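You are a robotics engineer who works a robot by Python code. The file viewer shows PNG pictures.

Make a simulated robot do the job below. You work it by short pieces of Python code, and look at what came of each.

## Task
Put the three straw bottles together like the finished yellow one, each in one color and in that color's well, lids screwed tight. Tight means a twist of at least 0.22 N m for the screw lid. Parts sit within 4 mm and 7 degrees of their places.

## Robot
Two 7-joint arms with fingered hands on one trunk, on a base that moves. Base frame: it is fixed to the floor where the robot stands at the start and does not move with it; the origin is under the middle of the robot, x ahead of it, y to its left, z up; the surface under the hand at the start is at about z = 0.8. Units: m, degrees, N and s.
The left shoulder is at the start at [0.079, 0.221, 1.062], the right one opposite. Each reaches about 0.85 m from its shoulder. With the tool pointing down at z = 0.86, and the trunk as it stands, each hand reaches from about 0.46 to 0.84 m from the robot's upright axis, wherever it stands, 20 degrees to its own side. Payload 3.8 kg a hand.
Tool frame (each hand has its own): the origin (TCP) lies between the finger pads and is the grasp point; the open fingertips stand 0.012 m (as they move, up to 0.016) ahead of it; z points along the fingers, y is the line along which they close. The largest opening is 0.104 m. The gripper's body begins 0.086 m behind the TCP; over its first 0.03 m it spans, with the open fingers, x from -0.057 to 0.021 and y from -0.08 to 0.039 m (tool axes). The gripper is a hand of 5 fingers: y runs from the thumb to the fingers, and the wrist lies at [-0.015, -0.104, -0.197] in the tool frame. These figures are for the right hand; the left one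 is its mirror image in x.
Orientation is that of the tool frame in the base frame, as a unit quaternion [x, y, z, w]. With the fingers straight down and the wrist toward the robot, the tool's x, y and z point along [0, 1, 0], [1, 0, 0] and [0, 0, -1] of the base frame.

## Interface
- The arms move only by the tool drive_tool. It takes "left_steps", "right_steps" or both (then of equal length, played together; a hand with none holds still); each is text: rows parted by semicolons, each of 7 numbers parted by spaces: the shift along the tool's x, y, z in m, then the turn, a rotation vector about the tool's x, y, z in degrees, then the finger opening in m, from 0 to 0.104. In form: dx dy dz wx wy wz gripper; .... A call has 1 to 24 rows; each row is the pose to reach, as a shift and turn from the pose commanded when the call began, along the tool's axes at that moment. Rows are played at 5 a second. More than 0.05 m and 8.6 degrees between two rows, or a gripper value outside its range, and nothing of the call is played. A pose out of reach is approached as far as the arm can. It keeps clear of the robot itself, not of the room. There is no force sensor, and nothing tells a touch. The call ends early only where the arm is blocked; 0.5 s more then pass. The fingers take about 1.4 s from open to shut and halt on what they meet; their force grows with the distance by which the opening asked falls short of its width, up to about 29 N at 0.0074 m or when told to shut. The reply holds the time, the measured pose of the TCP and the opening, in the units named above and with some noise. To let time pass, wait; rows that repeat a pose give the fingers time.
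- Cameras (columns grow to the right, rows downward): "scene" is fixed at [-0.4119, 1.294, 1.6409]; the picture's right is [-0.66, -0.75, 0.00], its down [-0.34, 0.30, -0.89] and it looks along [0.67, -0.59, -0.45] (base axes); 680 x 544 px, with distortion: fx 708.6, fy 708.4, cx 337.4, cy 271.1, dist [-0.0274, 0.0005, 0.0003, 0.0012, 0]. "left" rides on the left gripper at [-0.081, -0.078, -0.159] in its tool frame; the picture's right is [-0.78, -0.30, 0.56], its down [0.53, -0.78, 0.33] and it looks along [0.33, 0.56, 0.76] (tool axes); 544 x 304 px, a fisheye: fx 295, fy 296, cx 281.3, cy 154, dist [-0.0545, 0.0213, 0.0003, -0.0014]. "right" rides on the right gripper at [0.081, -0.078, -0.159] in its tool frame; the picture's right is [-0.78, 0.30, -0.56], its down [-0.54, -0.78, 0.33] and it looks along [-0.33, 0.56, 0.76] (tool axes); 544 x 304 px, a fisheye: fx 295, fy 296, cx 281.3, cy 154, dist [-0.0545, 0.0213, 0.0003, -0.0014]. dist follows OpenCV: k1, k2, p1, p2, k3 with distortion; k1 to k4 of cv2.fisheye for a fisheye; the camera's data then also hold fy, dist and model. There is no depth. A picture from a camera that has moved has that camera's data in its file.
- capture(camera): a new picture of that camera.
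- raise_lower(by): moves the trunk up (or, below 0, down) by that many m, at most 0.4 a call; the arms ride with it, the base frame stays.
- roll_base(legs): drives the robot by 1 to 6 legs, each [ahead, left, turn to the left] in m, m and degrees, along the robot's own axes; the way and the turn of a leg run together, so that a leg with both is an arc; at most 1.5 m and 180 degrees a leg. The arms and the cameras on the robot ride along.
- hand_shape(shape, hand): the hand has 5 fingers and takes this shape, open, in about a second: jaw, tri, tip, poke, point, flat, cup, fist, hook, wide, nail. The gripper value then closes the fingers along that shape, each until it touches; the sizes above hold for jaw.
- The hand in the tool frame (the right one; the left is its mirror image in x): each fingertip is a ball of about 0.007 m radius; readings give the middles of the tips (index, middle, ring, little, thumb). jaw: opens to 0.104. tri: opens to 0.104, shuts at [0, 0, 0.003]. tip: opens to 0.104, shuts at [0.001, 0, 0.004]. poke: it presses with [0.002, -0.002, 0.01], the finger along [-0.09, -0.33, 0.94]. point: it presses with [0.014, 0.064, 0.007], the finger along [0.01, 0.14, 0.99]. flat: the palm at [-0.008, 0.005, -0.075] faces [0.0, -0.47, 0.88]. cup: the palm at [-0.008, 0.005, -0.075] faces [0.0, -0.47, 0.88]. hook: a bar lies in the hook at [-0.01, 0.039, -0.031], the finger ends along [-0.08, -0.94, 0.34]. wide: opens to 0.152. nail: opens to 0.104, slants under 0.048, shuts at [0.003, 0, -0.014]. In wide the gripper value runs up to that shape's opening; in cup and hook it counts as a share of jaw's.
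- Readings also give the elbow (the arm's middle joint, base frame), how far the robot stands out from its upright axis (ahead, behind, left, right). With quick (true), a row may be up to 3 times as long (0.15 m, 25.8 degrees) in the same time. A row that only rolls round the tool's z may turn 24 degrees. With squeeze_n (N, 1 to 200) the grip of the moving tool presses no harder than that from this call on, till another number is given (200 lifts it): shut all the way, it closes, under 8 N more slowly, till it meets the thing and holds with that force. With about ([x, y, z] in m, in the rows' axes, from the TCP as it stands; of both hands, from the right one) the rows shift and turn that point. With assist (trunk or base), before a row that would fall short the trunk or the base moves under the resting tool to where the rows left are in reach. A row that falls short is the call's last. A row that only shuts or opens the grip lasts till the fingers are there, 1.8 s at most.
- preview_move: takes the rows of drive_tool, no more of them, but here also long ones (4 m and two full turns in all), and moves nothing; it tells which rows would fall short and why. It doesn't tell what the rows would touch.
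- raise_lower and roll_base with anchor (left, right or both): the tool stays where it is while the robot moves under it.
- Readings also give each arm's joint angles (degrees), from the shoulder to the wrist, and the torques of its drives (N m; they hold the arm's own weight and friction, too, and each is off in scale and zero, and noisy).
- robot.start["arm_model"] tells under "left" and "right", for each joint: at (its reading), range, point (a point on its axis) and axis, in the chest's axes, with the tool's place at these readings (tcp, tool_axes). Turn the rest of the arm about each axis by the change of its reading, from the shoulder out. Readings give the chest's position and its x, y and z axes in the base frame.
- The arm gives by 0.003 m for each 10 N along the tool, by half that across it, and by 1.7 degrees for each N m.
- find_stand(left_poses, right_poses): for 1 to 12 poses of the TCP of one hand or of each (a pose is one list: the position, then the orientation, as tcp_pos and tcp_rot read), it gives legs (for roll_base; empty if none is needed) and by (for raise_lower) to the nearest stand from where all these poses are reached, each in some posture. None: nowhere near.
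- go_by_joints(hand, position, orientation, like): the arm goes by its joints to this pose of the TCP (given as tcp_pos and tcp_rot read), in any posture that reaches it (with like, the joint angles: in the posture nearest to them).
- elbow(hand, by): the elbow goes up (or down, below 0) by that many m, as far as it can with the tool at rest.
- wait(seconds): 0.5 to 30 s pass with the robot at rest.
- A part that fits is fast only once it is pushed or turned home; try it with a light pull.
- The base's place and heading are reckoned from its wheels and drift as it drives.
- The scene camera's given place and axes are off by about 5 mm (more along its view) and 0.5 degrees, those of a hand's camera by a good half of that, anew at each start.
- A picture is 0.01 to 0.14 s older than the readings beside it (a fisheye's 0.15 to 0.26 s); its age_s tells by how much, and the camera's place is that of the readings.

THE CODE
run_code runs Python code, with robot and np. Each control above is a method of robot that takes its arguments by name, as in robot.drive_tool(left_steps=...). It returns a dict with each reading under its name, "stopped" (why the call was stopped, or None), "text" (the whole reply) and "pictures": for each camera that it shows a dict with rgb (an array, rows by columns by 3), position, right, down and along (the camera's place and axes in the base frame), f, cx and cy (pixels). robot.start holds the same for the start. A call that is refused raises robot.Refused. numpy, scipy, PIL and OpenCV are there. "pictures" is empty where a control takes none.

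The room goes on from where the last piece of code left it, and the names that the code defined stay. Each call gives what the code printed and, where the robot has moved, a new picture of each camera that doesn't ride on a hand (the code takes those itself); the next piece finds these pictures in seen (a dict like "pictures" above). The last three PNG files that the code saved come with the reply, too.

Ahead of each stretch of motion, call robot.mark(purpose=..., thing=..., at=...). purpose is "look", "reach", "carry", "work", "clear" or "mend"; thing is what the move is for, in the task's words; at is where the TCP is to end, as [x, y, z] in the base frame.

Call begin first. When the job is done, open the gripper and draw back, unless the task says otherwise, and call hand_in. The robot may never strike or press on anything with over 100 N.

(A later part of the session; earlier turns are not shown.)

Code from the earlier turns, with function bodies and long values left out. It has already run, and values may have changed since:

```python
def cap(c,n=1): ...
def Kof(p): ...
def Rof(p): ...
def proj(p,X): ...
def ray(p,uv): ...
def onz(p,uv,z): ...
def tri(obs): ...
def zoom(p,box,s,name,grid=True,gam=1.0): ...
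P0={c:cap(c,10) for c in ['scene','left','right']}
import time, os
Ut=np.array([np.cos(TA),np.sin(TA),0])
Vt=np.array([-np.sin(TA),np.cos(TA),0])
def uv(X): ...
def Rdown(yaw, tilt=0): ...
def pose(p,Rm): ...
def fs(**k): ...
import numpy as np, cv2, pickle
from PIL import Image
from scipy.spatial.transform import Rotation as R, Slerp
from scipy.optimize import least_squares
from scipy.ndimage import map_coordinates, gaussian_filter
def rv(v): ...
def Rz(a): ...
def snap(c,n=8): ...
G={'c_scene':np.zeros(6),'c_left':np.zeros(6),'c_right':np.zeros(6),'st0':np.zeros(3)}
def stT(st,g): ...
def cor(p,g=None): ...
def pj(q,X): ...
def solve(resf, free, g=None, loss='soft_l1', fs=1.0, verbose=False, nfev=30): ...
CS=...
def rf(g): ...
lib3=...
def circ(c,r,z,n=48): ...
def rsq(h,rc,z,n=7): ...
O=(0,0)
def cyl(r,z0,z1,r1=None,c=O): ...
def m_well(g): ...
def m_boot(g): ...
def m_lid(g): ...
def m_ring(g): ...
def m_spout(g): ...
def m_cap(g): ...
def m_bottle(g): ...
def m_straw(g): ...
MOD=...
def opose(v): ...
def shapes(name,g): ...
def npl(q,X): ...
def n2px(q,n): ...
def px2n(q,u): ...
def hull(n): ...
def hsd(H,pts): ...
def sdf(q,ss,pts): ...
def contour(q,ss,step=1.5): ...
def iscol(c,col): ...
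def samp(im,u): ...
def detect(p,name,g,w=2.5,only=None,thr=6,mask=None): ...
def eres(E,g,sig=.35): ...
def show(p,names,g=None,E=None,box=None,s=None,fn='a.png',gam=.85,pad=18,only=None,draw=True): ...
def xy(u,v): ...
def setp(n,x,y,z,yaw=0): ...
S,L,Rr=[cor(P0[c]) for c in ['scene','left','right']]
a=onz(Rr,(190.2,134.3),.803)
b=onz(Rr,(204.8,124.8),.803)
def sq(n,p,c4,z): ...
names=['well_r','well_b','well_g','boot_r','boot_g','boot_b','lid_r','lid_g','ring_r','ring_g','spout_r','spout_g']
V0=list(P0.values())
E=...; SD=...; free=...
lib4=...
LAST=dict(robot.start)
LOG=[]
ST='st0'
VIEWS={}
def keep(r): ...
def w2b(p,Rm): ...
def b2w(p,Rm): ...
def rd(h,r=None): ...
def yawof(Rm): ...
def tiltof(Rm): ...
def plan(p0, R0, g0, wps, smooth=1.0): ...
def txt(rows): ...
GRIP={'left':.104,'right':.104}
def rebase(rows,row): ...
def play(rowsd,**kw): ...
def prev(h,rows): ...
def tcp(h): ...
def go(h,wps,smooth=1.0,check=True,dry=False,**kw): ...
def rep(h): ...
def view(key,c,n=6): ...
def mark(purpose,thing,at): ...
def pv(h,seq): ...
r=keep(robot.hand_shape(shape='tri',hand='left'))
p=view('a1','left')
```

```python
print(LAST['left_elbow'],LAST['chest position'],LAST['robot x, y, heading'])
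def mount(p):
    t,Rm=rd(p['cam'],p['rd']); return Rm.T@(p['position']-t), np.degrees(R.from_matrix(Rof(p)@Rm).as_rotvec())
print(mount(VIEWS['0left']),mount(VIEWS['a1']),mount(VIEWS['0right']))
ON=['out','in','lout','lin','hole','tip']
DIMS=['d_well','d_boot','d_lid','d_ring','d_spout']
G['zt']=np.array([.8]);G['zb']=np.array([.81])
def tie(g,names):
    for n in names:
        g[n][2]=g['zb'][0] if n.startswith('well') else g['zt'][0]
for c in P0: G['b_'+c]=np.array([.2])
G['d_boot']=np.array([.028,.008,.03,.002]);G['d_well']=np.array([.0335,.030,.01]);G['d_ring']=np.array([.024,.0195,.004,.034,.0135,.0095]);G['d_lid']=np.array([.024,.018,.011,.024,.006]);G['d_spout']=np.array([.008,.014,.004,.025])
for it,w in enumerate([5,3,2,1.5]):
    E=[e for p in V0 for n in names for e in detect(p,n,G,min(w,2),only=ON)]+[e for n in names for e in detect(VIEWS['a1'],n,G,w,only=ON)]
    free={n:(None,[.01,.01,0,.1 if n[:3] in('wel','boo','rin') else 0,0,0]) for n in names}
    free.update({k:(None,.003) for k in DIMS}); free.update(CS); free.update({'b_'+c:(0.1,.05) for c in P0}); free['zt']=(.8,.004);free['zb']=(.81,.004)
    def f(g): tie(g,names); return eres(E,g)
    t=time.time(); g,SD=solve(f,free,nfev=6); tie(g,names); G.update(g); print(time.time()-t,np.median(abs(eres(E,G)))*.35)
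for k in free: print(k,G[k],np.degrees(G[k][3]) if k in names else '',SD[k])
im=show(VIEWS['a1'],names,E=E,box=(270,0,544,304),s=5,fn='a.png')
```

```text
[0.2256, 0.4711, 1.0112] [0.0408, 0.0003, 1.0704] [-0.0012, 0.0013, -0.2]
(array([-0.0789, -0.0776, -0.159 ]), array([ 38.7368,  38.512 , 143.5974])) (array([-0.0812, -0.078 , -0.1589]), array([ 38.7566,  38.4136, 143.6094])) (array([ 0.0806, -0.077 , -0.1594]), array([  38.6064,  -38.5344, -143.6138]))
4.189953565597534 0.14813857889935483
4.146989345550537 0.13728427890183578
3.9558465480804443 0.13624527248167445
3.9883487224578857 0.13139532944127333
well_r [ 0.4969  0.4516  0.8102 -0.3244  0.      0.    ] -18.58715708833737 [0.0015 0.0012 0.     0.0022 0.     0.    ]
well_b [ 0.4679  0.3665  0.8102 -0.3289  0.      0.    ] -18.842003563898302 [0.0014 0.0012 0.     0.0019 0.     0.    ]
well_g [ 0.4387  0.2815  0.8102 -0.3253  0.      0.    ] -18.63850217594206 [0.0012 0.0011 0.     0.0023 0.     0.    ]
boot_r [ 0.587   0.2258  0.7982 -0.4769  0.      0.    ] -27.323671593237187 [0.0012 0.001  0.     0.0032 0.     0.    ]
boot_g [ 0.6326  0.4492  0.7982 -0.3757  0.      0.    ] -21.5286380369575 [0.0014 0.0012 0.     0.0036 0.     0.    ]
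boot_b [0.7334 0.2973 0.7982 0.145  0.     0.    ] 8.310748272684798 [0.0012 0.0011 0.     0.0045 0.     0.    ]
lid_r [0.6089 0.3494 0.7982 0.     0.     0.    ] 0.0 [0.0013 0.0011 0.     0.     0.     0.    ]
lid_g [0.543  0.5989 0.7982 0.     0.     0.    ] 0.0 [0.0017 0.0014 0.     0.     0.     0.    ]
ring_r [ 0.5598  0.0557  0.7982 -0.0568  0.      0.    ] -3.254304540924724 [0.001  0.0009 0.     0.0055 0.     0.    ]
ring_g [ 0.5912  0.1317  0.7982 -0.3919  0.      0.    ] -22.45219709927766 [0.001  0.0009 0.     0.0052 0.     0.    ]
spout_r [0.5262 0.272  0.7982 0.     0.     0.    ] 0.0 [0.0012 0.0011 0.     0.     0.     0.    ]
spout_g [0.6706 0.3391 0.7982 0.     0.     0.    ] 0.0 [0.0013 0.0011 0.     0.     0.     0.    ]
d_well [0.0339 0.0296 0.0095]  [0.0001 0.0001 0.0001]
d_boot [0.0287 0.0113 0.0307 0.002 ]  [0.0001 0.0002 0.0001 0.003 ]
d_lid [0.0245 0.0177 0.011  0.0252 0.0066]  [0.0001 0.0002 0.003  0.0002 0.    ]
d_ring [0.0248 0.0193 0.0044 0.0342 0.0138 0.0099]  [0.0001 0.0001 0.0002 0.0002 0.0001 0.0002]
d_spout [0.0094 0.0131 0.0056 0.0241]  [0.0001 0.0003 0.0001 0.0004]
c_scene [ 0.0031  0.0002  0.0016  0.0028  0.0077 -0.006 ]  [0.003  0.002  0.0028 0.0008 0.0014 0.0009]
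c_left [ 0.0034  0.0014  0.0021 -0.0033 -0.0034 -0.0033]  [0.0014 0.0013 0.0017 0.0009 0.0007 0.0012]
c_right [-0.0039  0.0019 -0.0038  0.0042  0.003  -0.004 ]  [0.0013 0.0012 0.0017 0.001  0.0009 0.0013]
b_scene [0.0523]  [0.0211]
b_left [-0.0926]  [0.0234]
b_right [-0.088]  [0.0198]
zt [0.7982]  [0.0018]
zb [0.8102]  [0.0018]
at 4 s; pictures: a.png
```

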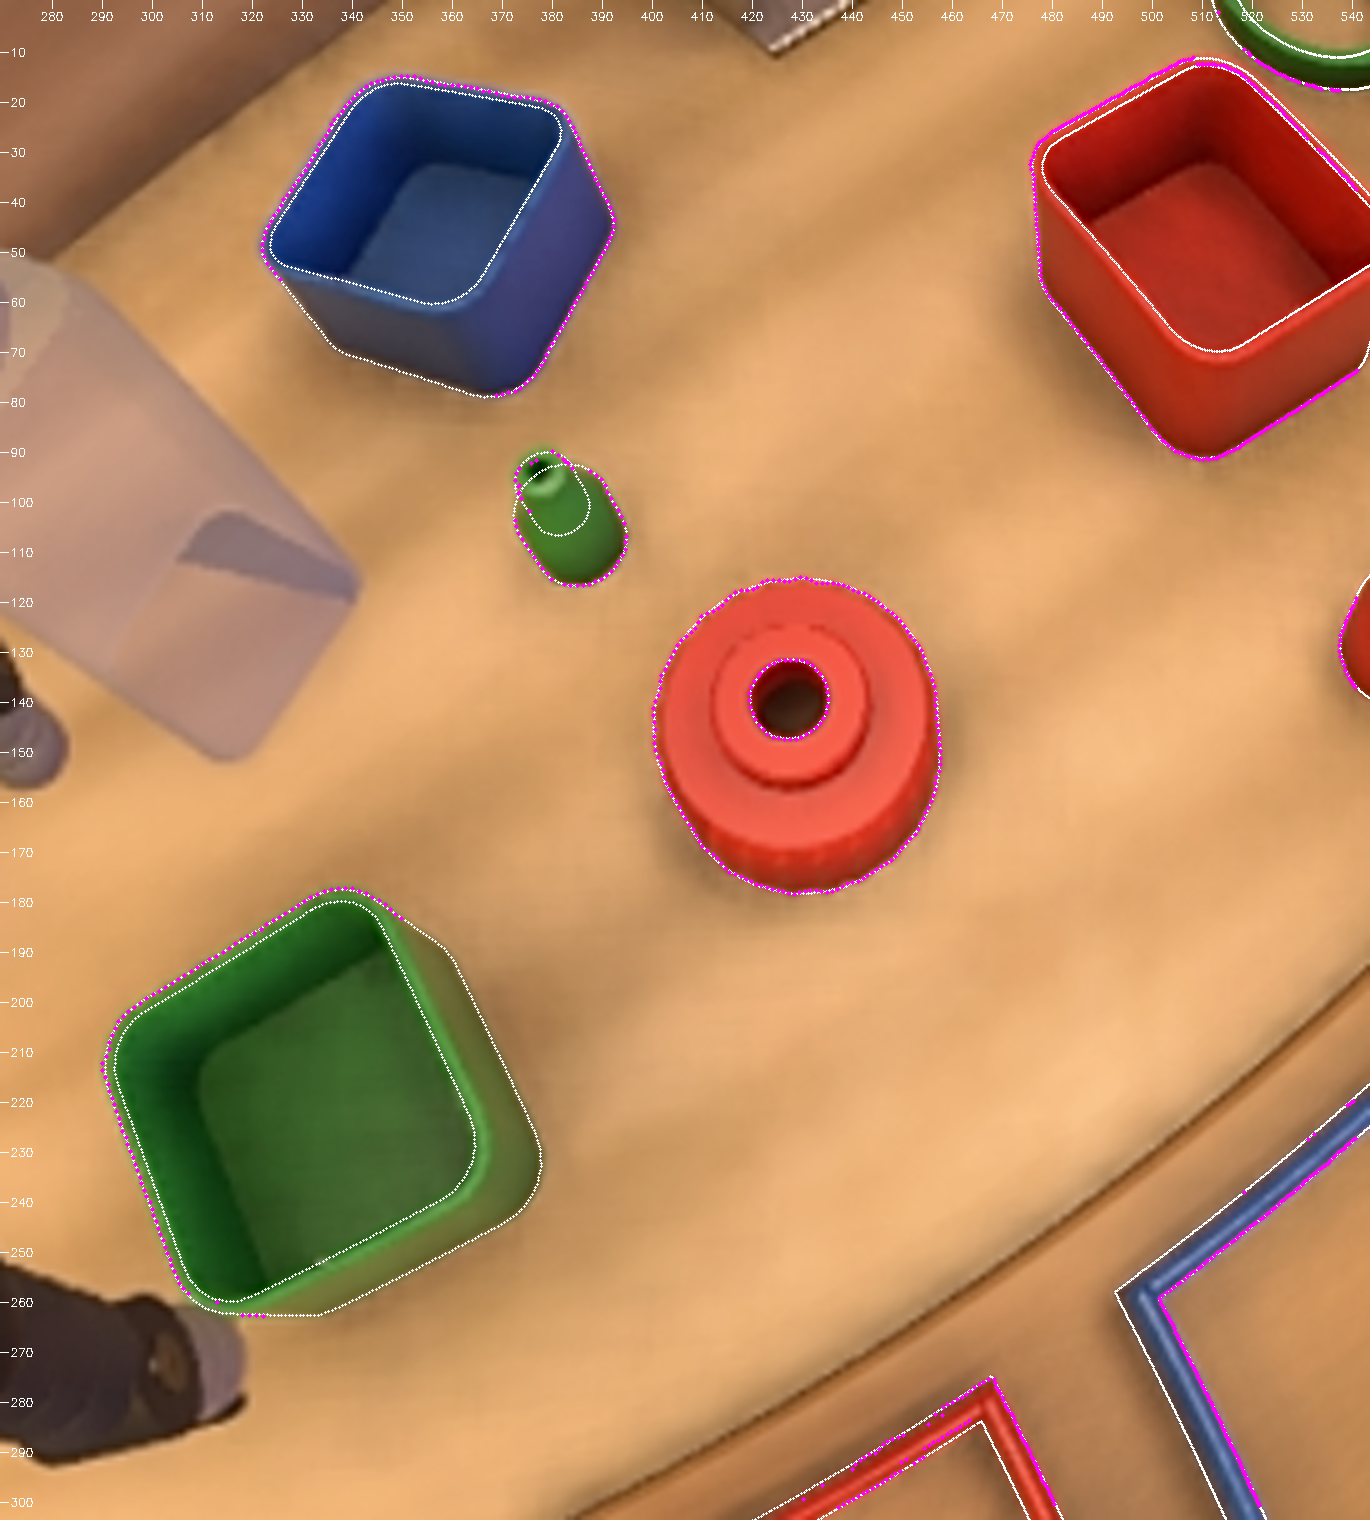

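```python
lib5=r'''
MP={'left':np.array([-.081,-.078,-.159]),'right':np.array([.081,-.078,-.159])}
MR={'left':rv(np.radians([38.72,38.48,143.61])),'right':rv(np.radians([38.66,-38.5,-143.61]))}
def toolb(p):
    Rm=Rof(p).T@MR[p['cam']]; return p['position']-Rm@MP[p['cam']],Rm
def toolw(p,g=None):
    t,Rm=toolb(p); A,tt=stT(p['st'],g or G); return A@t+tt,A@Rm
def tcp(h):
    p=robot.capture(camera=h)['pictures'][h]; p['cam']=h; p['st']=ST; return toolw(p)
def cscore(c,col):
    s=c.sum(-1)+3
    return {'r':c[...,0]/s,'g':c[...,1]/s,'b':c[...,2]/s,'y':-c[...,2]/s}[col]
def isfinger(c): return (c.max(-1)<85)|((c[...,2]>.85*c[...,0])&(c.max(-1)<150))
def gate(ci,co,col): return (cscore(ci,col)-cscore(co,col)>.035)&~iscol(co,col)&~isfinger(co)
def grip(h,w,n=None):
    kw={} if n is None else {'squeeze_n':n}
    r=play({h:np.array([[0,0,0,0,0,0,w]])},**kw); rep(h); print(LAST[h+'_fingertips']); return r
def setT(n,t,Rm,g=None):
    g=g or G; z=Rm[:,2]; ax=np.cross([0,0,1],z); s=np.linalg.norm(ax); v=ax/max(s,1e-12)*np.arcsin(min(s,1)); M=rv(v).T@Rm
    g[n]=np.array([*t,np.arctan2(M[1,0],M[0,0]),v[0],v[1]])
HELD={}
def inhand(h,n,p):
    t,Rm=toolw(p); Ro,to=opose(G[n]); HELD[h]=(n,Rm.T@(to-t),Rm.T@Ro); print('in hand',n,HELD[h][1],'yaw',np.degrees(np.arctan2(HELD[h][2][0,0],HELD[h][2][1,0])).round(2),'axis',np.degrees(HELD[h][2][:2,2]).round(2))
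def follow(h,p=None):
    t,Rm=toolw(p) if p is not None else tcp(h); n,a,B=HELD[h]; setT(n,t+Rm@a,Rm@B)
def toolfor(h,to,Ro):
    n,a,B=HELD[h]; Rm=Ro@B.T; return np.array(to)-Rm@a,Rm
def fitobj(views,frees,only=None,ws=(4,2.5,1.5),extra=None,mask=None,thr=6,pr=True,hook=None):
    # frees: name -> sigma (6); priors stay at the first guess
    free={n:(G[n].copy(),s) for n,s in frees.items()}; free.update(extra or {})
    for w in ws:
        E=[e for p in views for n in frees for e in detect(p,n,G,w,only=(only.get(n.split('_')[0]) if isinstance(only,dict) else only),mask=mask,thr=thr)]
        def f(g):
            if hook: hook(g)
            return eres(E,g)
        g,SD=solve(f,free,nfev=8,fs=max(1,w/1.5))
        if hook: hook(g)
        G.update(g)
    if pr:
        print('med res',np.median(abs(eres(E,G)))*.35,'n',sum(len(e[3]) for e in E))
        for n in free:
            if n in frees: print(n,G[n][:3],np.degrees(G[n][3:]).round(2),'moved',((G[n]-free[n][0])[:3]*1e3).round(1),'sd',(SD[n][:3]*1e3).round(2),np.degrees(SD[n][3:]).round(2))
            else: print(n,G[n],SD[n])
    return E
'''
exec(lib5)
lib3=lib3.replace("ok&=iscol(ci,col)&~iscol(co,col)","ok&=gate(ci,co,col)"); exec(lib3)
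for c in P0: G['b_'+c]=np.array([0.])
def tieall(g): tie(g,names)
E=fitobj(V0+[VIEWS['a1']],{n:[.01,.01,0,.1 if n[:3] in('wel','boo','rin') else 0,0,0] for n in names},only=ON,ws=(2,1.5),extra={**{k:(None,.003) for k in DIMS},**CS,'zt':(.8,.003),'zb':(.81,.004)},hook=tieall)
def gpose(n,dz,yaw=None,off=(.001,-.001)):
    y=np.degrees(G[n][3]) if yaw is None else yaw; Rm=Rdown(y); return G[n][:3]+[0,0,dz]-Rm@np.array([*off,0]),Rm
t,Rm=gpose('boot_g',.025)
mark('reach','green boot',t)
go('left',[(t+[0,0,.025],Rm,None,.12),(t,Rm,None,.08)])
p=view('a2','left')
grip('left',0,15)
p=view('a3','left'); im=show(p,['boot_g','lid_r','spout_g'],fn='a.png')
im=show(VIEWS['a2'],['boot_g','lid_r','spout_g'],fn='b.png')
```

```text
med res 0.13853068971546453 n 5280
well_r [0.4968 0.4526 0.8102] [-18.53   0.     0.  ] moved [-0.1  1.   0. ] sd [1.46 1.21 0.  ] [0.12 0.   0.  ]
well_b [0.4679 0.3675 0.8102] [-18.77   0.     0.  ] moved [-0.   0.9  0. ] sd [1.35 1.14 0.  ] [0.1 0.  0. ]
well_g [0.4389 0.2824 0.8102] [-18.54   0.     0.  ] moved [0.2 0.8 0. ] sd [1.24 1.07 0.  ] [0.13 0.   0.  ]
boot_r [0.5872 0.2267 0.7985] [-27.24   0.     0.  ] moved [0.2 0.9 0.3] sd [1.15 0.99 0.  ] [0.18 0.   0.  ]
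boot_g [0.6322 0.4501 0.7985] [-21.27   0.     0.  ] moved [-0.4  0.9  0.3] sd [1.44 1.19 0.  ] [0.16 0.   0.  ]
boot_b [0.7335 0.2984 0.7985] [8.47 0.   0.  ] moved [0.2 1.1 0.3] sd [1.24 1.04 0.  ] [0.23 0.   0.  ]
lid_r [0.609  0.3505 0.7985] [0. 0. 0.] moved [0.  1.  0.3] sd [1.31 1.1  0.  ] [0. 0. 0.]
lid_g [0.5424 0.5998 0.7985] [0. 0. 0.] moved [-0.6  0.9  0.3] sd [1.65 1.34 0.  ] [0. 0. 0.]
ring_r [0.56   0.0565 0.7985] [-3.17  0.    0.  ] moved [0.3 0.8 0.3] sd [0.95 0.86 0.  ] [0.33 0.   0.  ]
ring_g [0.5913 0.1327 0.7985] [-22.47   0.     0.  ] moved [0.1 1.  0.3] sd [1.03 0.9  0.  ] [0.31 0.   0.  ]
spout_r [0.5263 0.273  0.7985] [0. 0. 0.] moved [0.1 0.9 0.3] sd [1.22 1.05 0.  ] [0. 0. 0.]
spout_g [0.6707 0.3402 0.7985] [0. 0. 0.] moved [0.1 1.1 0.3] sd [1.29 1.08 0.  ] [0. 0. 0.]
d_well [0.0339 0.0297 0.0094] [0.     0.     0.0001]
d_boot [0.0286 0.0114 0.0306 0.002 ] [0.     0.0001 0.0001 0.003 ]
d_lid [0.0244 0.0175 0.011  0.025  0.0066] [0.     0.0002 0.003  0.0002 0.    ]
d_ring [0.0245 0.0198 0.0046 0.0344 0.0137 0.0103] [0.0001 0.0001 0.0002 0.0002 0.0001 0.0002]
d_spout [0.0093 0.0129 0.0071 0.02  ] [0.0001 0.0003 0.0002 0.0004]
c_scene [ 0.002   0.0038  0.0032  0.0007  0.0075 -0.0053] [0.0029 0.0019 0.0027 0.0008 0.0013 0.0008]
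c_left [ 0.0026  0.0025  0.0023 -0.0041 -0.0037 -0.0013] [0.0014 0.0013 0.0016 0.0009 0.0007 0.0012]
c_right [-0.0042  0.0009 -0.0044  0.0038  0.0029 -0.0022] [0.0012 0.0012 0.0016 0.001  0.0009 0.0012]
zt [0.7985] [0.0016]
zb [0.8102] [0.0016]
left t=5.8 tcp [0.6332 0.4484 0.8239] yaw -21.60 tilt [ 0.29 -0.2 ] grip 0.079 q [69.3, 63.4, -45.6, 70.5, 86.2, -61.9, -24.3] tq [13.47, 6.31, 7.03, 2.4, 0.25, 0.74, 0.02]
left t=7.3 tcp [0.6332 0.4486 0.8239] yaw -21.60 tilt [ 0.27 -0.19] grip 0.0524 q [69.3, 63.4, -45.6, 70.5, 86.2, -61.9, -24.3] tq [13.44, 5.76, 7.02, 2.32, 0.28, 0.76, 0.0]
[[-0.009, 0.0302, 0.0039], [0.0094, 0.0313, 0.0038], [0.0244, -0.0073, -0.0568], [0.0355, -0.0083, -0.0632], [0.0002, -0.0381, 0.003]]
at 7 s; pictures: scene, a.png, b.png
```

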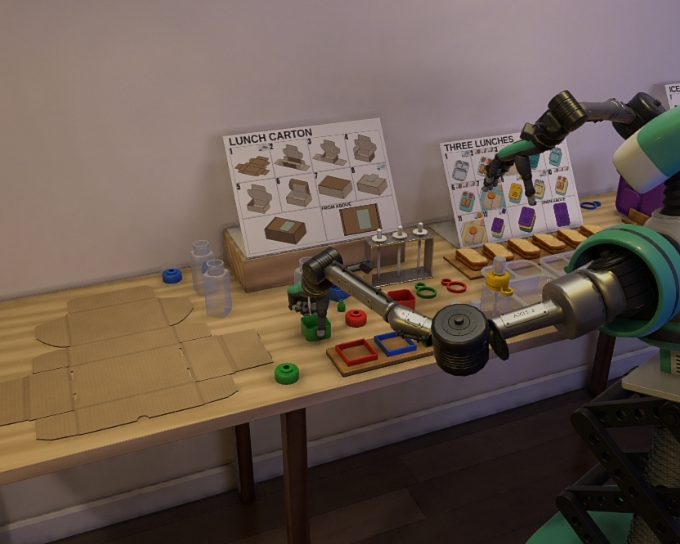

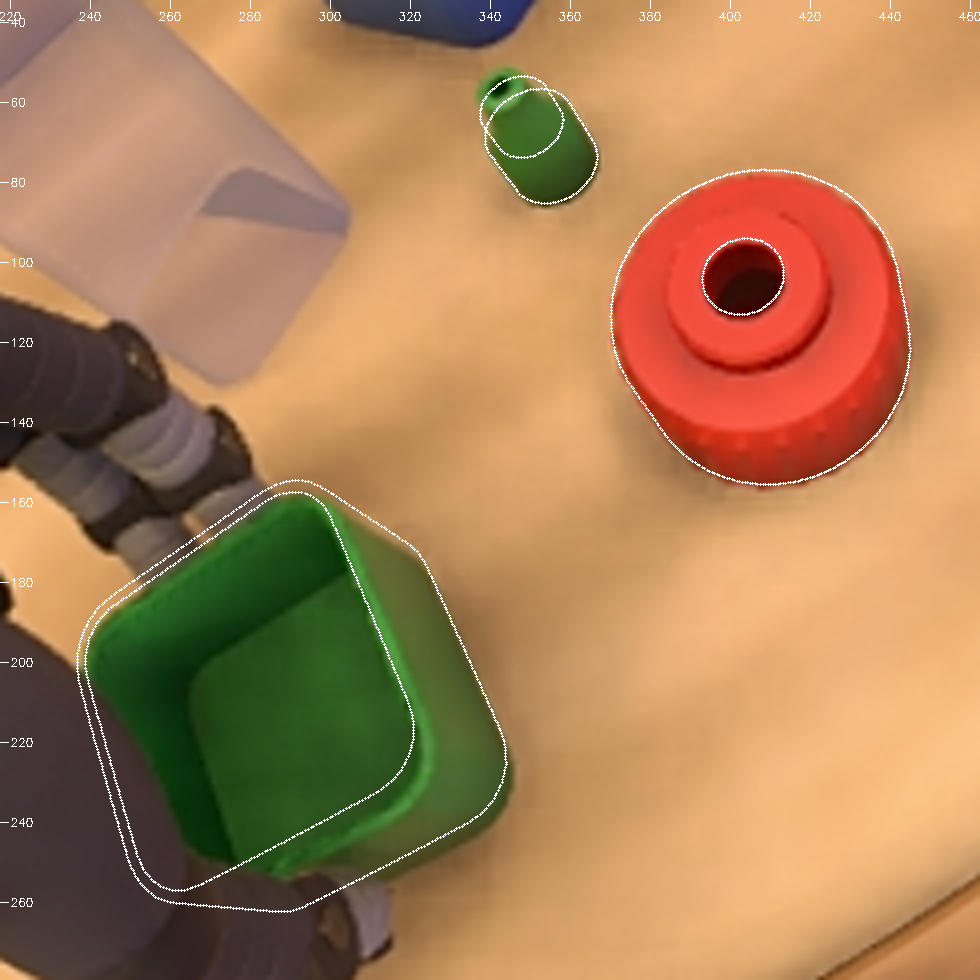

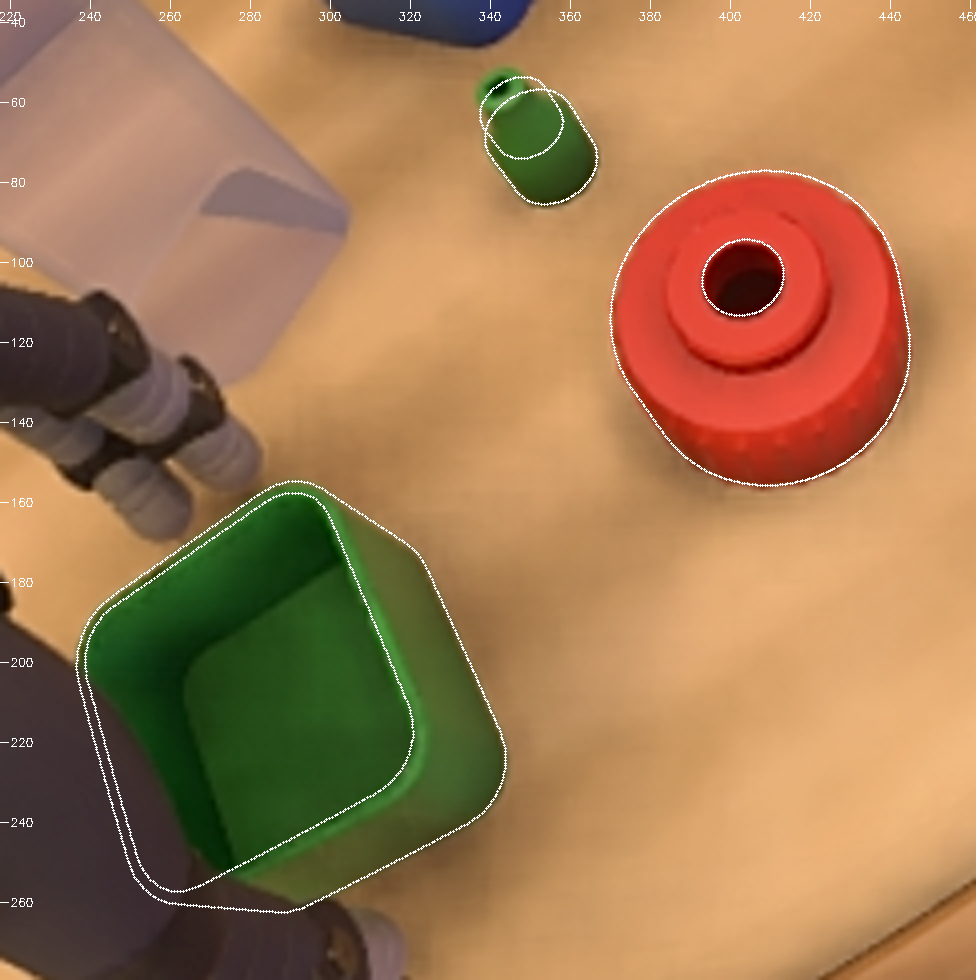

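```python
G['d_spout']=np.array([.009,.013,.0045,.026])
ON=['out','in','lout','lin','hole']
E=fitobj(V0+[VIEWS['a1'],VIEWS['a2']],{n:[.01,.01,0,.1 if n[:3] in('wel','boo','rin') else 0,0,0] for n in names},only=ON,ws=(1.5,),extra={**{k:(None,.003) for k in DIMS},**CS,'zt':(.8,.003),'zb':(.81,.004)},hook=tieall,pr=False)
print(G['c_left'],G['zt'],G['zb'],G['d_boot'],G['d_well'])
MAP0={n:G[n].copy() for n in names}
E=fitobj([VIEWS['a3']],{'boot_g':[.005,.005,.0003,.1,.005,.005]},only=['out'],ws=(5,3,1.5))
inhand('left','boot_g',VIEWS['a3']); im=show(VIEWS['a3'],['boot_g'],E=E,fn='b.png')
w=G['well_g']; t,Rm=toolfor('left',w[:3]+[0,0,.0],Rz(np.degrees(w[3])))
p0,R0=tcp('left')
mark('carry','green boot',t)
go('left',[(p0+[0,0,.06],None,None,.15),(t+[0.01,0.01,.06],Rm,None,.2),(t+[0,0,.022],Rm,None,.12)])
p=view('a4','left'); follow('left',p); im=show(p,['boot_g','well_g','well_b'],fn='a.png'); print(LAST['left_elbow'])
```

```text
[ 0.0048  0.0008  0.0116 -0.0054 -0.0061 -0.0072] [0.7903] [0.8023] [0.0286 0.0113 0.0306 0.002 ] [0.0338 0.0296 0.0094]
med res 0.08535695393640962 n 135
boot_g [0.6352 0.4491 0.7907] [-21.53  -0.1    0.07] moved [-2.6  0.8  0.4] sd [0.1  0.05 0.15] [0.16 0.19 0.23]
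in hand boot_g [0.0013 0.0014 0.0332] yaw 0.07 axis [0.05 0.35]
left t=10.1 tcp [0.4405 0.28   0.857 ] yaw -18.89 tilt [ 0.3  -0.08] grip 0.0502 q [61.1, 98.6, -50.6, 136.3, 75.1, -49.3, 27.8] tq [5.63, 5.07, 6.55, -0.54, -0.28, 0.73, 0.0]
[0.0782, 0.5155, 1.0895]
at 10 s; pictures: scene, b.png, a.png
```

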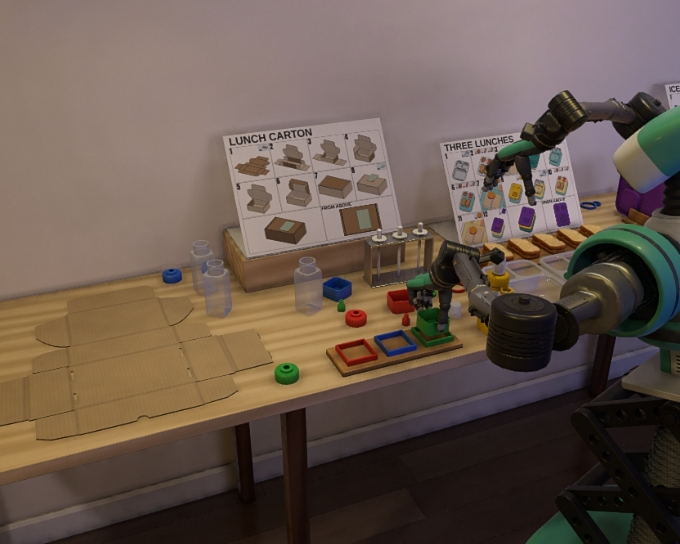

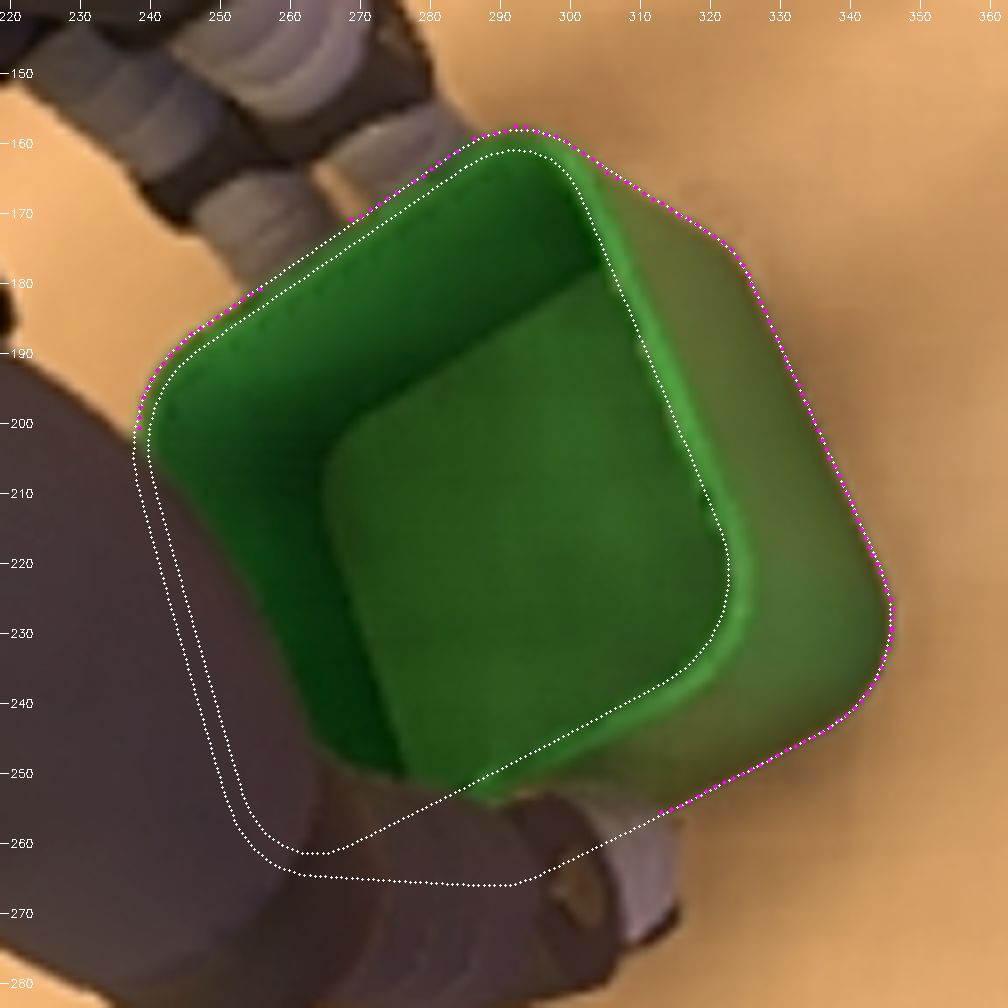

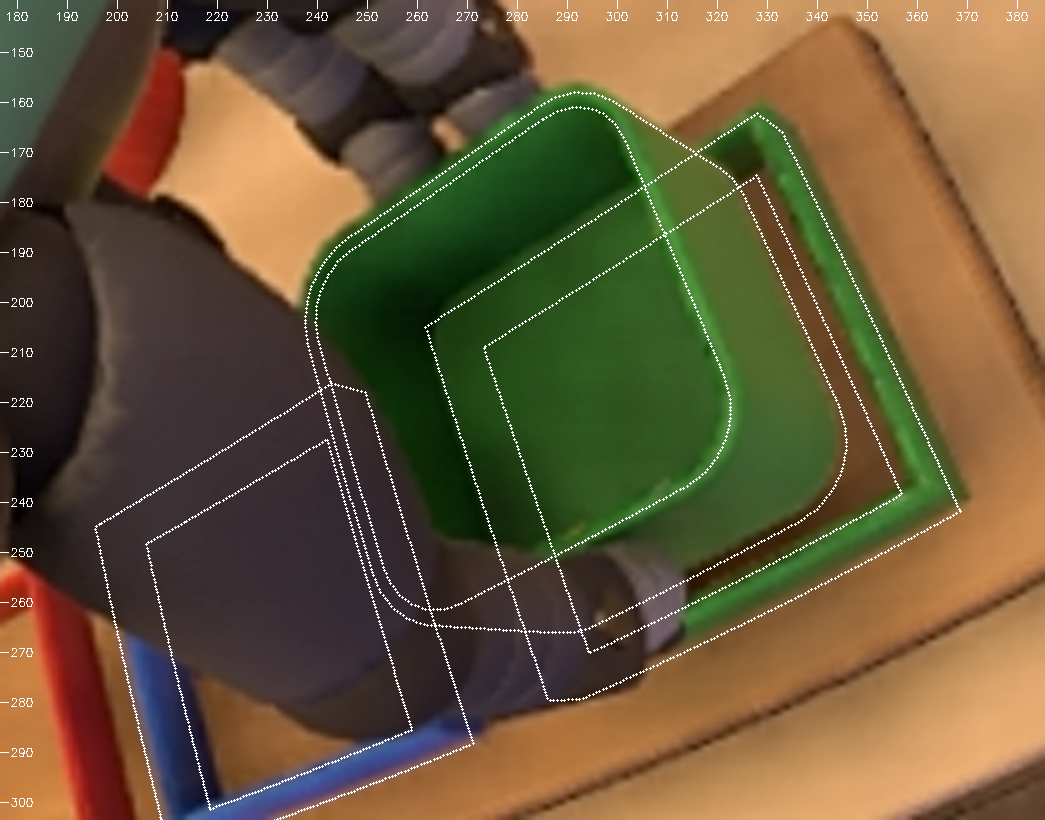

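```python
lib6=r'''
def solve2(blocks,free,fs=1.,nit=6,hook=None):
    g={k:np.array(v,float) for k,v in G.items()}; idx=[];mu=[];sg=[]
    for k,(m,s) in free.items():
        v=g[k]; s=np.broadcast_to(s,v.shape); m=v.copy() if m is None else np.broadcast_to(m,v.shape)
        for i in range(len(v)):
            if s[i]>0: idx.append((k,i));mu.append(m[i]);sg.append(s[i])
    mu,sg=np.array(mu),np.array(sg); cols={}
    for j,(k,i) in enumerate(idx): cols.setdefault(k,[]).append(j)
    for it in range(nit):
        x=np.array([g[k][i] for k,i in idx]); H=np.diag(1/sg**2); b=(x-mu)/sg**2
        for fn,deps,rob in blocks:
            js=[j for k in deps if k in cols for j in cols[k]]
            if not js: continue
            r=fn(g); J=np.empty((len(r),len(js)))
            for a,j in enumerate(js):
                k,i=idx[j]; g[k][i]+=2e-6; J[:,a]=(fn(g)-r)/2e-6; g[k][i]-=2e-6
            w=rob/(1+(r/fs)**2) if rob else np.ones(len(r))
            H[np.ix_(js,js)]+=J.T@(J*w[:,None]); b[js]+=J.T@(w*r)
        dx=-np.linalg.solve(H,b)
        for (k,i),d in zip(idx,dx): g[k][i]+=d
        if abs(dx).max()<2e-5: break
    sd=np.sqrt(np.diag(np.linalg.inv(H))); SD={k:np.zeros(len(g[k])) for k in free}
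    for (k,i),v in zip(idx,sd): SD[k][i]=v
    return g,SD
ZT={}   # object -> key of the height it stands on
_opose=opose
def shapes(name,g):
    kind=name.split('_')[0]; v=g[name]
    if name in ZT: v=v.copy(); v[2]=g[ZT[name]][0]
    Rm,t=opose(v)
    return {n:([s@Rm.T+t for s in ss],sg) for n,ss,sg in MOD[kind](g)}
def eblocks(E,wt=.3):
    d={}
    for e in E: d.setdefault((id(e[0]),e[1]),[]).append(e)
    return [((lambda g,es=es:eres(es,g)),[es[0][1],'d_'+es[0][1].split('_')[0],'c_'+es[0][0]['cam'],es[0][0].get('vk'),es[0][0].get('st') if es[0][0]['cam']!='scene' else None,ZT.get(es[0][1])],wt) for es in d.values()]
def addvk(p):
    p['vk']='v_'+p['key']
    if p['vk'] not in G: G[p['vk']]=np.zeros(6)
    return p['vk']
VS=(0,[.0007]*3+[.002]*3)
def camtool(h,g):
    c=g['c_'+h]; return rv(c[3:])@MR[h], MP[h]+MR[h].T@c[:3]      # tool->camera rotation, camera place in the tool
def toolw(p,g=None):
    g=g or G; q=cor(p,g); A,a=camtool(p['cam'],g); Rm=q['Rt'].T@A; return q['position']-Rm@a,Rm
CUR={}
def tcp(h):
    p=robot.capture(camera=h)['pictures'][h]; p['cam']=h; p['st']=ST; c=CUR.get(h)
    if c is not None and c['st']==ST and np.linalg.norm(c['position']-p['position'])<.003 and 'vk' in c: p['vk']=c['vk']
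    return toolw(p)
def view(key,c,n=6):
    p=snap(c,n); p['st']=ST; p['rd']=dict(LAST); p['key']=key; VIEWS[key]=p
    if c!='scene':
        o=CUR.get(c); addvk(p)
        if o is not None and o['st']==ST and np.linalg.norm(o['position']-p['position'])<.003: G[p['vk']]=G[o['vk']].copy()
        CUR[c]=p
    return p
def toolq(p,g):
    q=dict(p); q['Rt'],q['position']=camtool(p['cam'],g); return q
def tipfit(p,i,guess,ang,span=75):
    # fits a circle to the free end of a fingertip; ang: direction of the finger in the picture
    im=cv2.resize(p['rgb'].astype(np.float32),None,fx=3,fy=3,interpolation=cv2.INTER_CUBIC); c=np.array([*guess,9.])
    for w in (3,1.5):
        a=np.radians(ang+np.linspace(-span,span,31)); un=np.c_[np.cos(a),np.sin(a)]; t=np.arange(-w-.5,w+.51,.125)
        pr=samp(im,(c[:2]+(c[2]+t)[None,:,None]*un[:,None])*3+1); gr=np.linalg.norm(pr[:,8:]-pr[:,:-8],axis=2); u=c[:2]+(c[2]+t[4:-4][gr.argmax(1)])[:,None]*un
        c=least_squares(lambda c:np.hypot(*(u-c[:2]).T)-c[2],c,loss='soft_l1',f_scale=.2).x
    return c
def occl(E,occ,g=None,m=2.5):
    g=g or G; o=[]
    for p,name,sn,n,sc,ue in E:
        q=cor(p,g); k=np.ones(len(n),bool)
        for on in occ:
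            if on==name: continue
            for s2,(ss,sg) in shapes(on,g).items():
                if s2 in('out','neck','disk','stub','tip') and not on.startswith(('well','ring')): k&=sdf(q,ss,n)*sc>m
        if k.sum()>2: o.append((p,name,sn,n[k],sc[k],ue[k]))
    return o
def fit(pairs,free,ws=(4,2.5,1.5),only=None,occ=(),blocks=(),mask=None,thr=6,pr=True,wt=.3):
    free={k:((G[k].copy() if m is None else m),s) for k,(m,s) in free.items()}; G0={k:G[k].copy() for k in free}
    for w in ws:
        E=[e for p,ns in pairs for n in ns for e in detect(p,n,G,w,only=(only or ONL).get(n.split('_')[0]),mask=mask,thr=thr)]
        if occ: E=occl(E,occ)
        g,SD=solve2(eblocks(E,wt)+list(blocks),free,fs=max(1,w/1.5)); G.update(g)
    for n,k in ZT.items():
        if n in G: G[n][2]=G[k][0]
    if pr:
        print('med res %.3f'%(np.median(abs(eres(E,G)))*.35),'n',sum(len(e[3]) for e in E))
        for n in free:
            if n[:2] in('v_','c_'): print(n,(G[n][:3]*1e3).round(1),np.degrees(G[n][3:]).round(2),'sd',(SD[n][:3]*1e3).round(1),np.degrees(SD[n][3:]).round(2))
            elif n.split('_')[0] in MOD: print(n,G[n][:3],np.degrees(G[n][3:]).round(2),'moved',((G[n]-G0[n])[:3]*1e3).round(1),'sd',(SD[n][:3]*1e3).round(2),np.degrees(SD[n][3:]).round(2))
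            else: print(n,G[n],SD[n])
    return E
ONL={'well':['out','in'],'boot':['out'],'lid':['out','hole'],'ring':['out','in','lout','lin'],'spout':['out'],'cap':['out'],'bottle':['out','mouth'],'straw':['disk','stub']}
'''
exec(lib6)
for k in ['0left','0right','a1','a2','a3','a4']: addvk(VIEWS[k])
CUR['left']=VIEWS['a4']; CUR['right']=VIEWS['0right']
TIPS=[]
for k,lst in [('a1',[(0,(274,148),50),(1,(256.5,160.5),55)]),('a2',[(0,(274,148),50),(1,(256,160),55)]),('0right',[(0,(294.5,133.5),135),(1,(311,145.5),130)])]:
    p=VIEWS[k]
    for i,gs,a in lst:
        c=tipfit(p,i,gs,a); X=np.array(p['rd'][p['cam']+'_fingertips'][i]); TIPS.append((p,X,c))
        g0=dict(G); g0['c_'+p['cam']]=np.zeros(6)
        print(k,i,c,X,pj(toolq(p,g0),X),.007/np.linalg.norm(X-MP[p['cam']])*295)
zoom(VIEWS['a1'],(230,120,330,300),6,'a.png'); im=zoom(VIEWS['0right'],(230,110,360,304),6,'b.png')
```

```text
a1 0 [274.3022 148.7514   9.0297] [-0.0075  0.0456  0.0039] [[277.7171 150.3782]] 9.503360575847582
a1 1 [257.7089 162.1244   8.4294] [0.0094 0.0458 0.0037] [[260.2815 162.1588]] 9.237742650264723
a2 0 [274.8153 149.7283   8.5504] [-0.0075  0.0456  0.0039] [[277.7171 150.3782]] 9.503360575847582
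a2 1 [257.3123 161.5801   8.6228] [0.0094 0.0458 0.0037] [[260.2815 162.1588]] 9.237742650264723
0right 0 [294.2528 134.4781   8.471 ] [0.0062 0.0588 0.0034] [[291.7554 137.8358]] 9.172521277678813
0right 1 [310.2615 146.5606   8.2469] [-0.011   0.0587  0.0041] [[307.9179 150.4495]] 8.906779934595415
at 10 s; pictures: a.png, b.png
```

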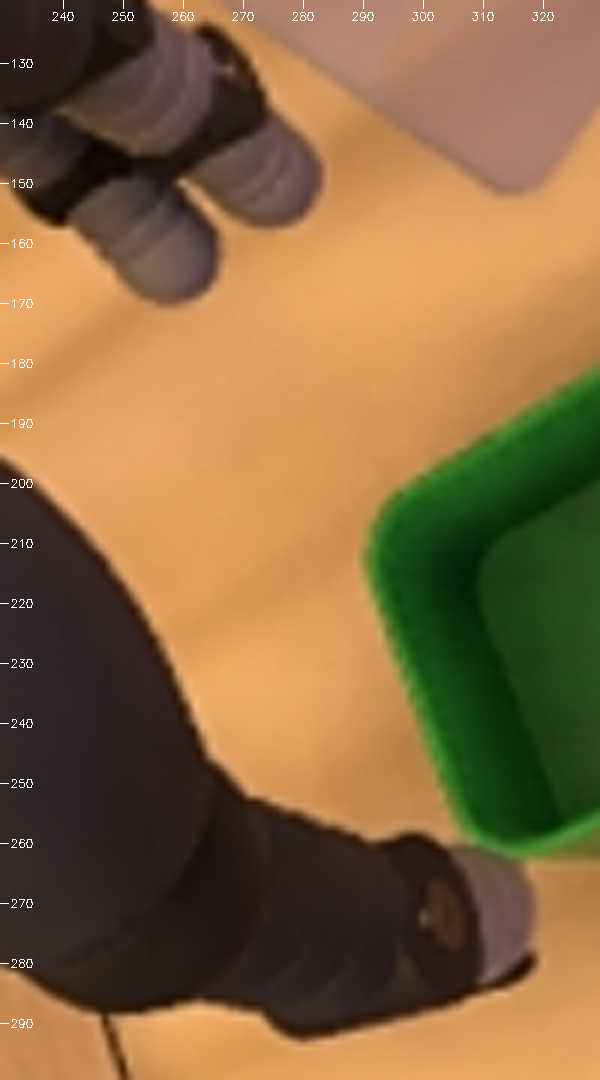

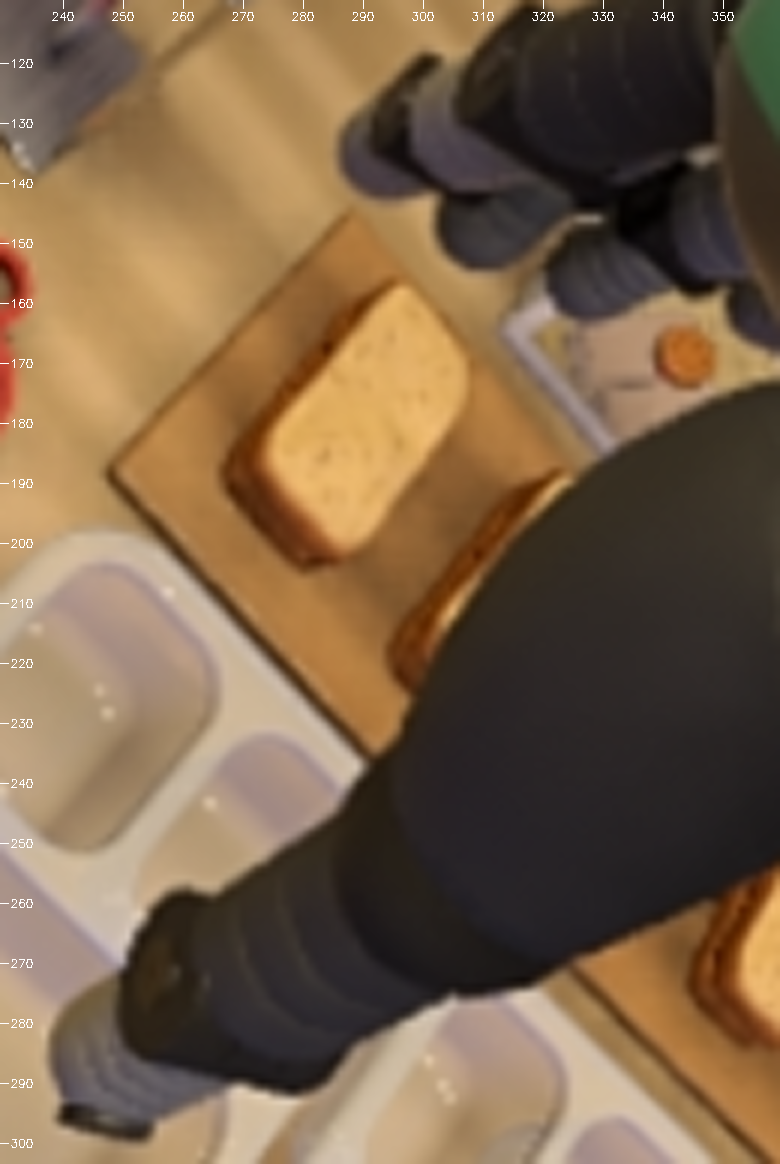

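```python
def tipblocks():
    return [((lambda g,p=p,X=X,c=c:(pj(toolq(p,g),X)[0]-c[:2])/1.0),['c_'+p['cam']],0) for p,X,c in TIPS]
G['boot_gh']=G['boot_g'].copy()
for n in names: G[n]=MAP0[n].copy(); ZT[n]='zb' if n.startswith('well') else 'zt'
XY=[.01,.01,0,0,0,0]; XYA=[.01,.01,0,.1,0,0]
def fr(ns): return {n:(None,XYA if n[:3] in('wel','boo','rin','bot') else XY) for n in ns}
pairs=[(VIEWS[k],names) for k in ['0scene','0left','0right','a1','a2']]
free={**fr(names),**{k:(None,.003) for k in DIMS},**CS,'zt':(.8,.003),'zb':(.81,.004),**{VIEWS[k]['vk']:VS for k in ['0left','0right','a1','a2']}}
t=time.time(); E=fit(pairs,free,ws=(2,1.5,1.5),blocks=tipblocks()); print(time.time()-t)
print([b[0](G).round(1) for b in tipblocks()])
p=VIEWS['a4']
E=fit([(p,[n for n in names if n!='boot_g'])],{p['vk']:VS},ws=(4,2.5,1.5),occ=['boot_gh'])
im=show(p,[n for n in names if n!='boot_g'],E=E,box=(0,0,544,304),s=3,fn='a.png')
```

```text
med res 0.116 n 6244
well_r [0.4969 0.452  0.8121] [-18.66   0.     0.  ] moved [-5.4  0.4  9.9] sd [1.05 0.63 0.  ] [0.17 0.   0.  ]
well_b [0.4681 0.3667 0.8121] [-18.78   0.     0.  ] moved [-4.9  0.1  9.9] sd [0.99 0.58 0.  ] [0.13 0.   0.  ]
well_g [0.4389 0.2816 0.8121] [-18.58   0.     0.  ] moved [-4.5 -0.2  9.9] sd [0.96 0.57 0.  ] [0.2 0.  0. ]
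boot_r [0.5874 0.2258 0.8003] [-27.24   0.     0.  ] moved [-3.9  0.7 10. ] sd [1.06 0.56 0.  ] [0.23 0.   0.  ]
boot_g [0.6323 0.4494 0.8003] [-21.2   0.    0. ] moved [-5.5  1.1 10. ] sd [1.15 0.62 0.  ] [0.2 0.  0. ]
boot_b [0.7337 0.2978 0.8003] [8.61 0.   0.  ] moved [-4.2  1.7 10. ] sd [1.24 0.62 0.  ] [0.31 0.   0.  ]
lid_r [0.6091 0.3498 0.8003] [0. 0. 0.] moved [-4.7  1.  10. ] sd [1.09 0.55 0.  ] [0. 0. 0.]
lid_g [0.5427 0.5994 0.8003] [0. 0. 0.] moved [-6.3  0.8 10. ] sd [1.2  0.82 0.  ] [0. 0. 0.]
ring_r [0.5601 0.0556 0.8003] [-3.04  0.    0.  ] moved [-2.9  0.1 10. ] sd [1.13 0.72 0.  ] [0.56 0.   0.  ]
ring_g [0.5916 0.1317 0.8003] [-22.52   0.     0.  ] moved [-3.2  0.3 10. ] sd [1.11 0.64 0.  ] [0.54 0.   0.  ]
spout_r [0.5265 0.2722 0.8003] [0. 0. 0.] moved [-4.2  0.3 10. ] sd [1.02 0.56 0.  ] [0. 0. 0.]
spout_g [0.6707 0.3396 0.8003] [0. 0. 0.] moved [-4.6  1.3 10. ] sd [1.17 0.58 0.  ] [0. 0. 0.]
d_well [0.0339 0.0297 0.0094] [0.0001 0.0001 0.0002]
d_boot [0.0286 0.0112 0.0307 0.002 ] [0.0001 0.0002 0.0002 0.003 ]
d_lid [0.0244 0.0174 0.011  0.0249 0.0066] [0.0001 0.0002 0.003  0.0002 0.0001]
d_ring [0.0246 0.0196 0.0047 0.0337 0.0138 0.0107] [0.0001 0.0002 0.0004 0.0003 0.0002 0.0004]
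d_spout [0.0093 0.0128 0.0045 0.026 ] [0.0001 0.0004 0.003  0.003 ]
c_scene [0.9 1.1 1.6] [ 0.07  0.38 -0.27] sd [3.  2.1 2.9] [0.07 0.1  0.07]
c_left [1.4 1.2 0.7] [-0.19 -0.23 -0.07] sd [0.5 0.5 1.4] [0.09 0.09 0.1 ]
c_right [-1.8  1.5 -5.3] [ 0.25  0.15 -0.14] sd [0.7 0.7 1.4] [0.13 0.13 0.13]
zt [0.8003] [0.0013]
zb [0.8121] [0.0013]
v_0left [-0.2 -0.4  0.5] [-0.01 -0.01 -0.09] sd [0.6 0.6 0.6] [0.08 0.08 0.07]
v_0right [0.3 0.6 0.2] [-0.04  0.05 -0.01] sd [0.6 0.6 0.7] [0.1  0.1  0.11]
v_a1 [-0.1  0.2 -0.4] [-0.05 -0.05  0.08] sd [0.5 0.5 0.4] [0.07 0.07 0.07]
v_a2 [ 0.3 -0.5 -0.3] [-0.01 -0.02  0.  ] sd [0.5 0.5 0.5] [0.07 0.07 0.07]
11.057474374771118
[array([0.3, 1. ]), array([-0.6, -0.5]), array([-0.3, -0. ]), array([-0.2,  0. ]), array([0.3, 0.5]), array([0. , 0.7])]
med res 0.158 n 710
v_a4 [-0.   0.1  2. ] [ 0.04  0.12 -0.19] sd [0.2 0.2 0.2] [0.04 0.04 0.02]
at 10 s; pictures: a.png
```

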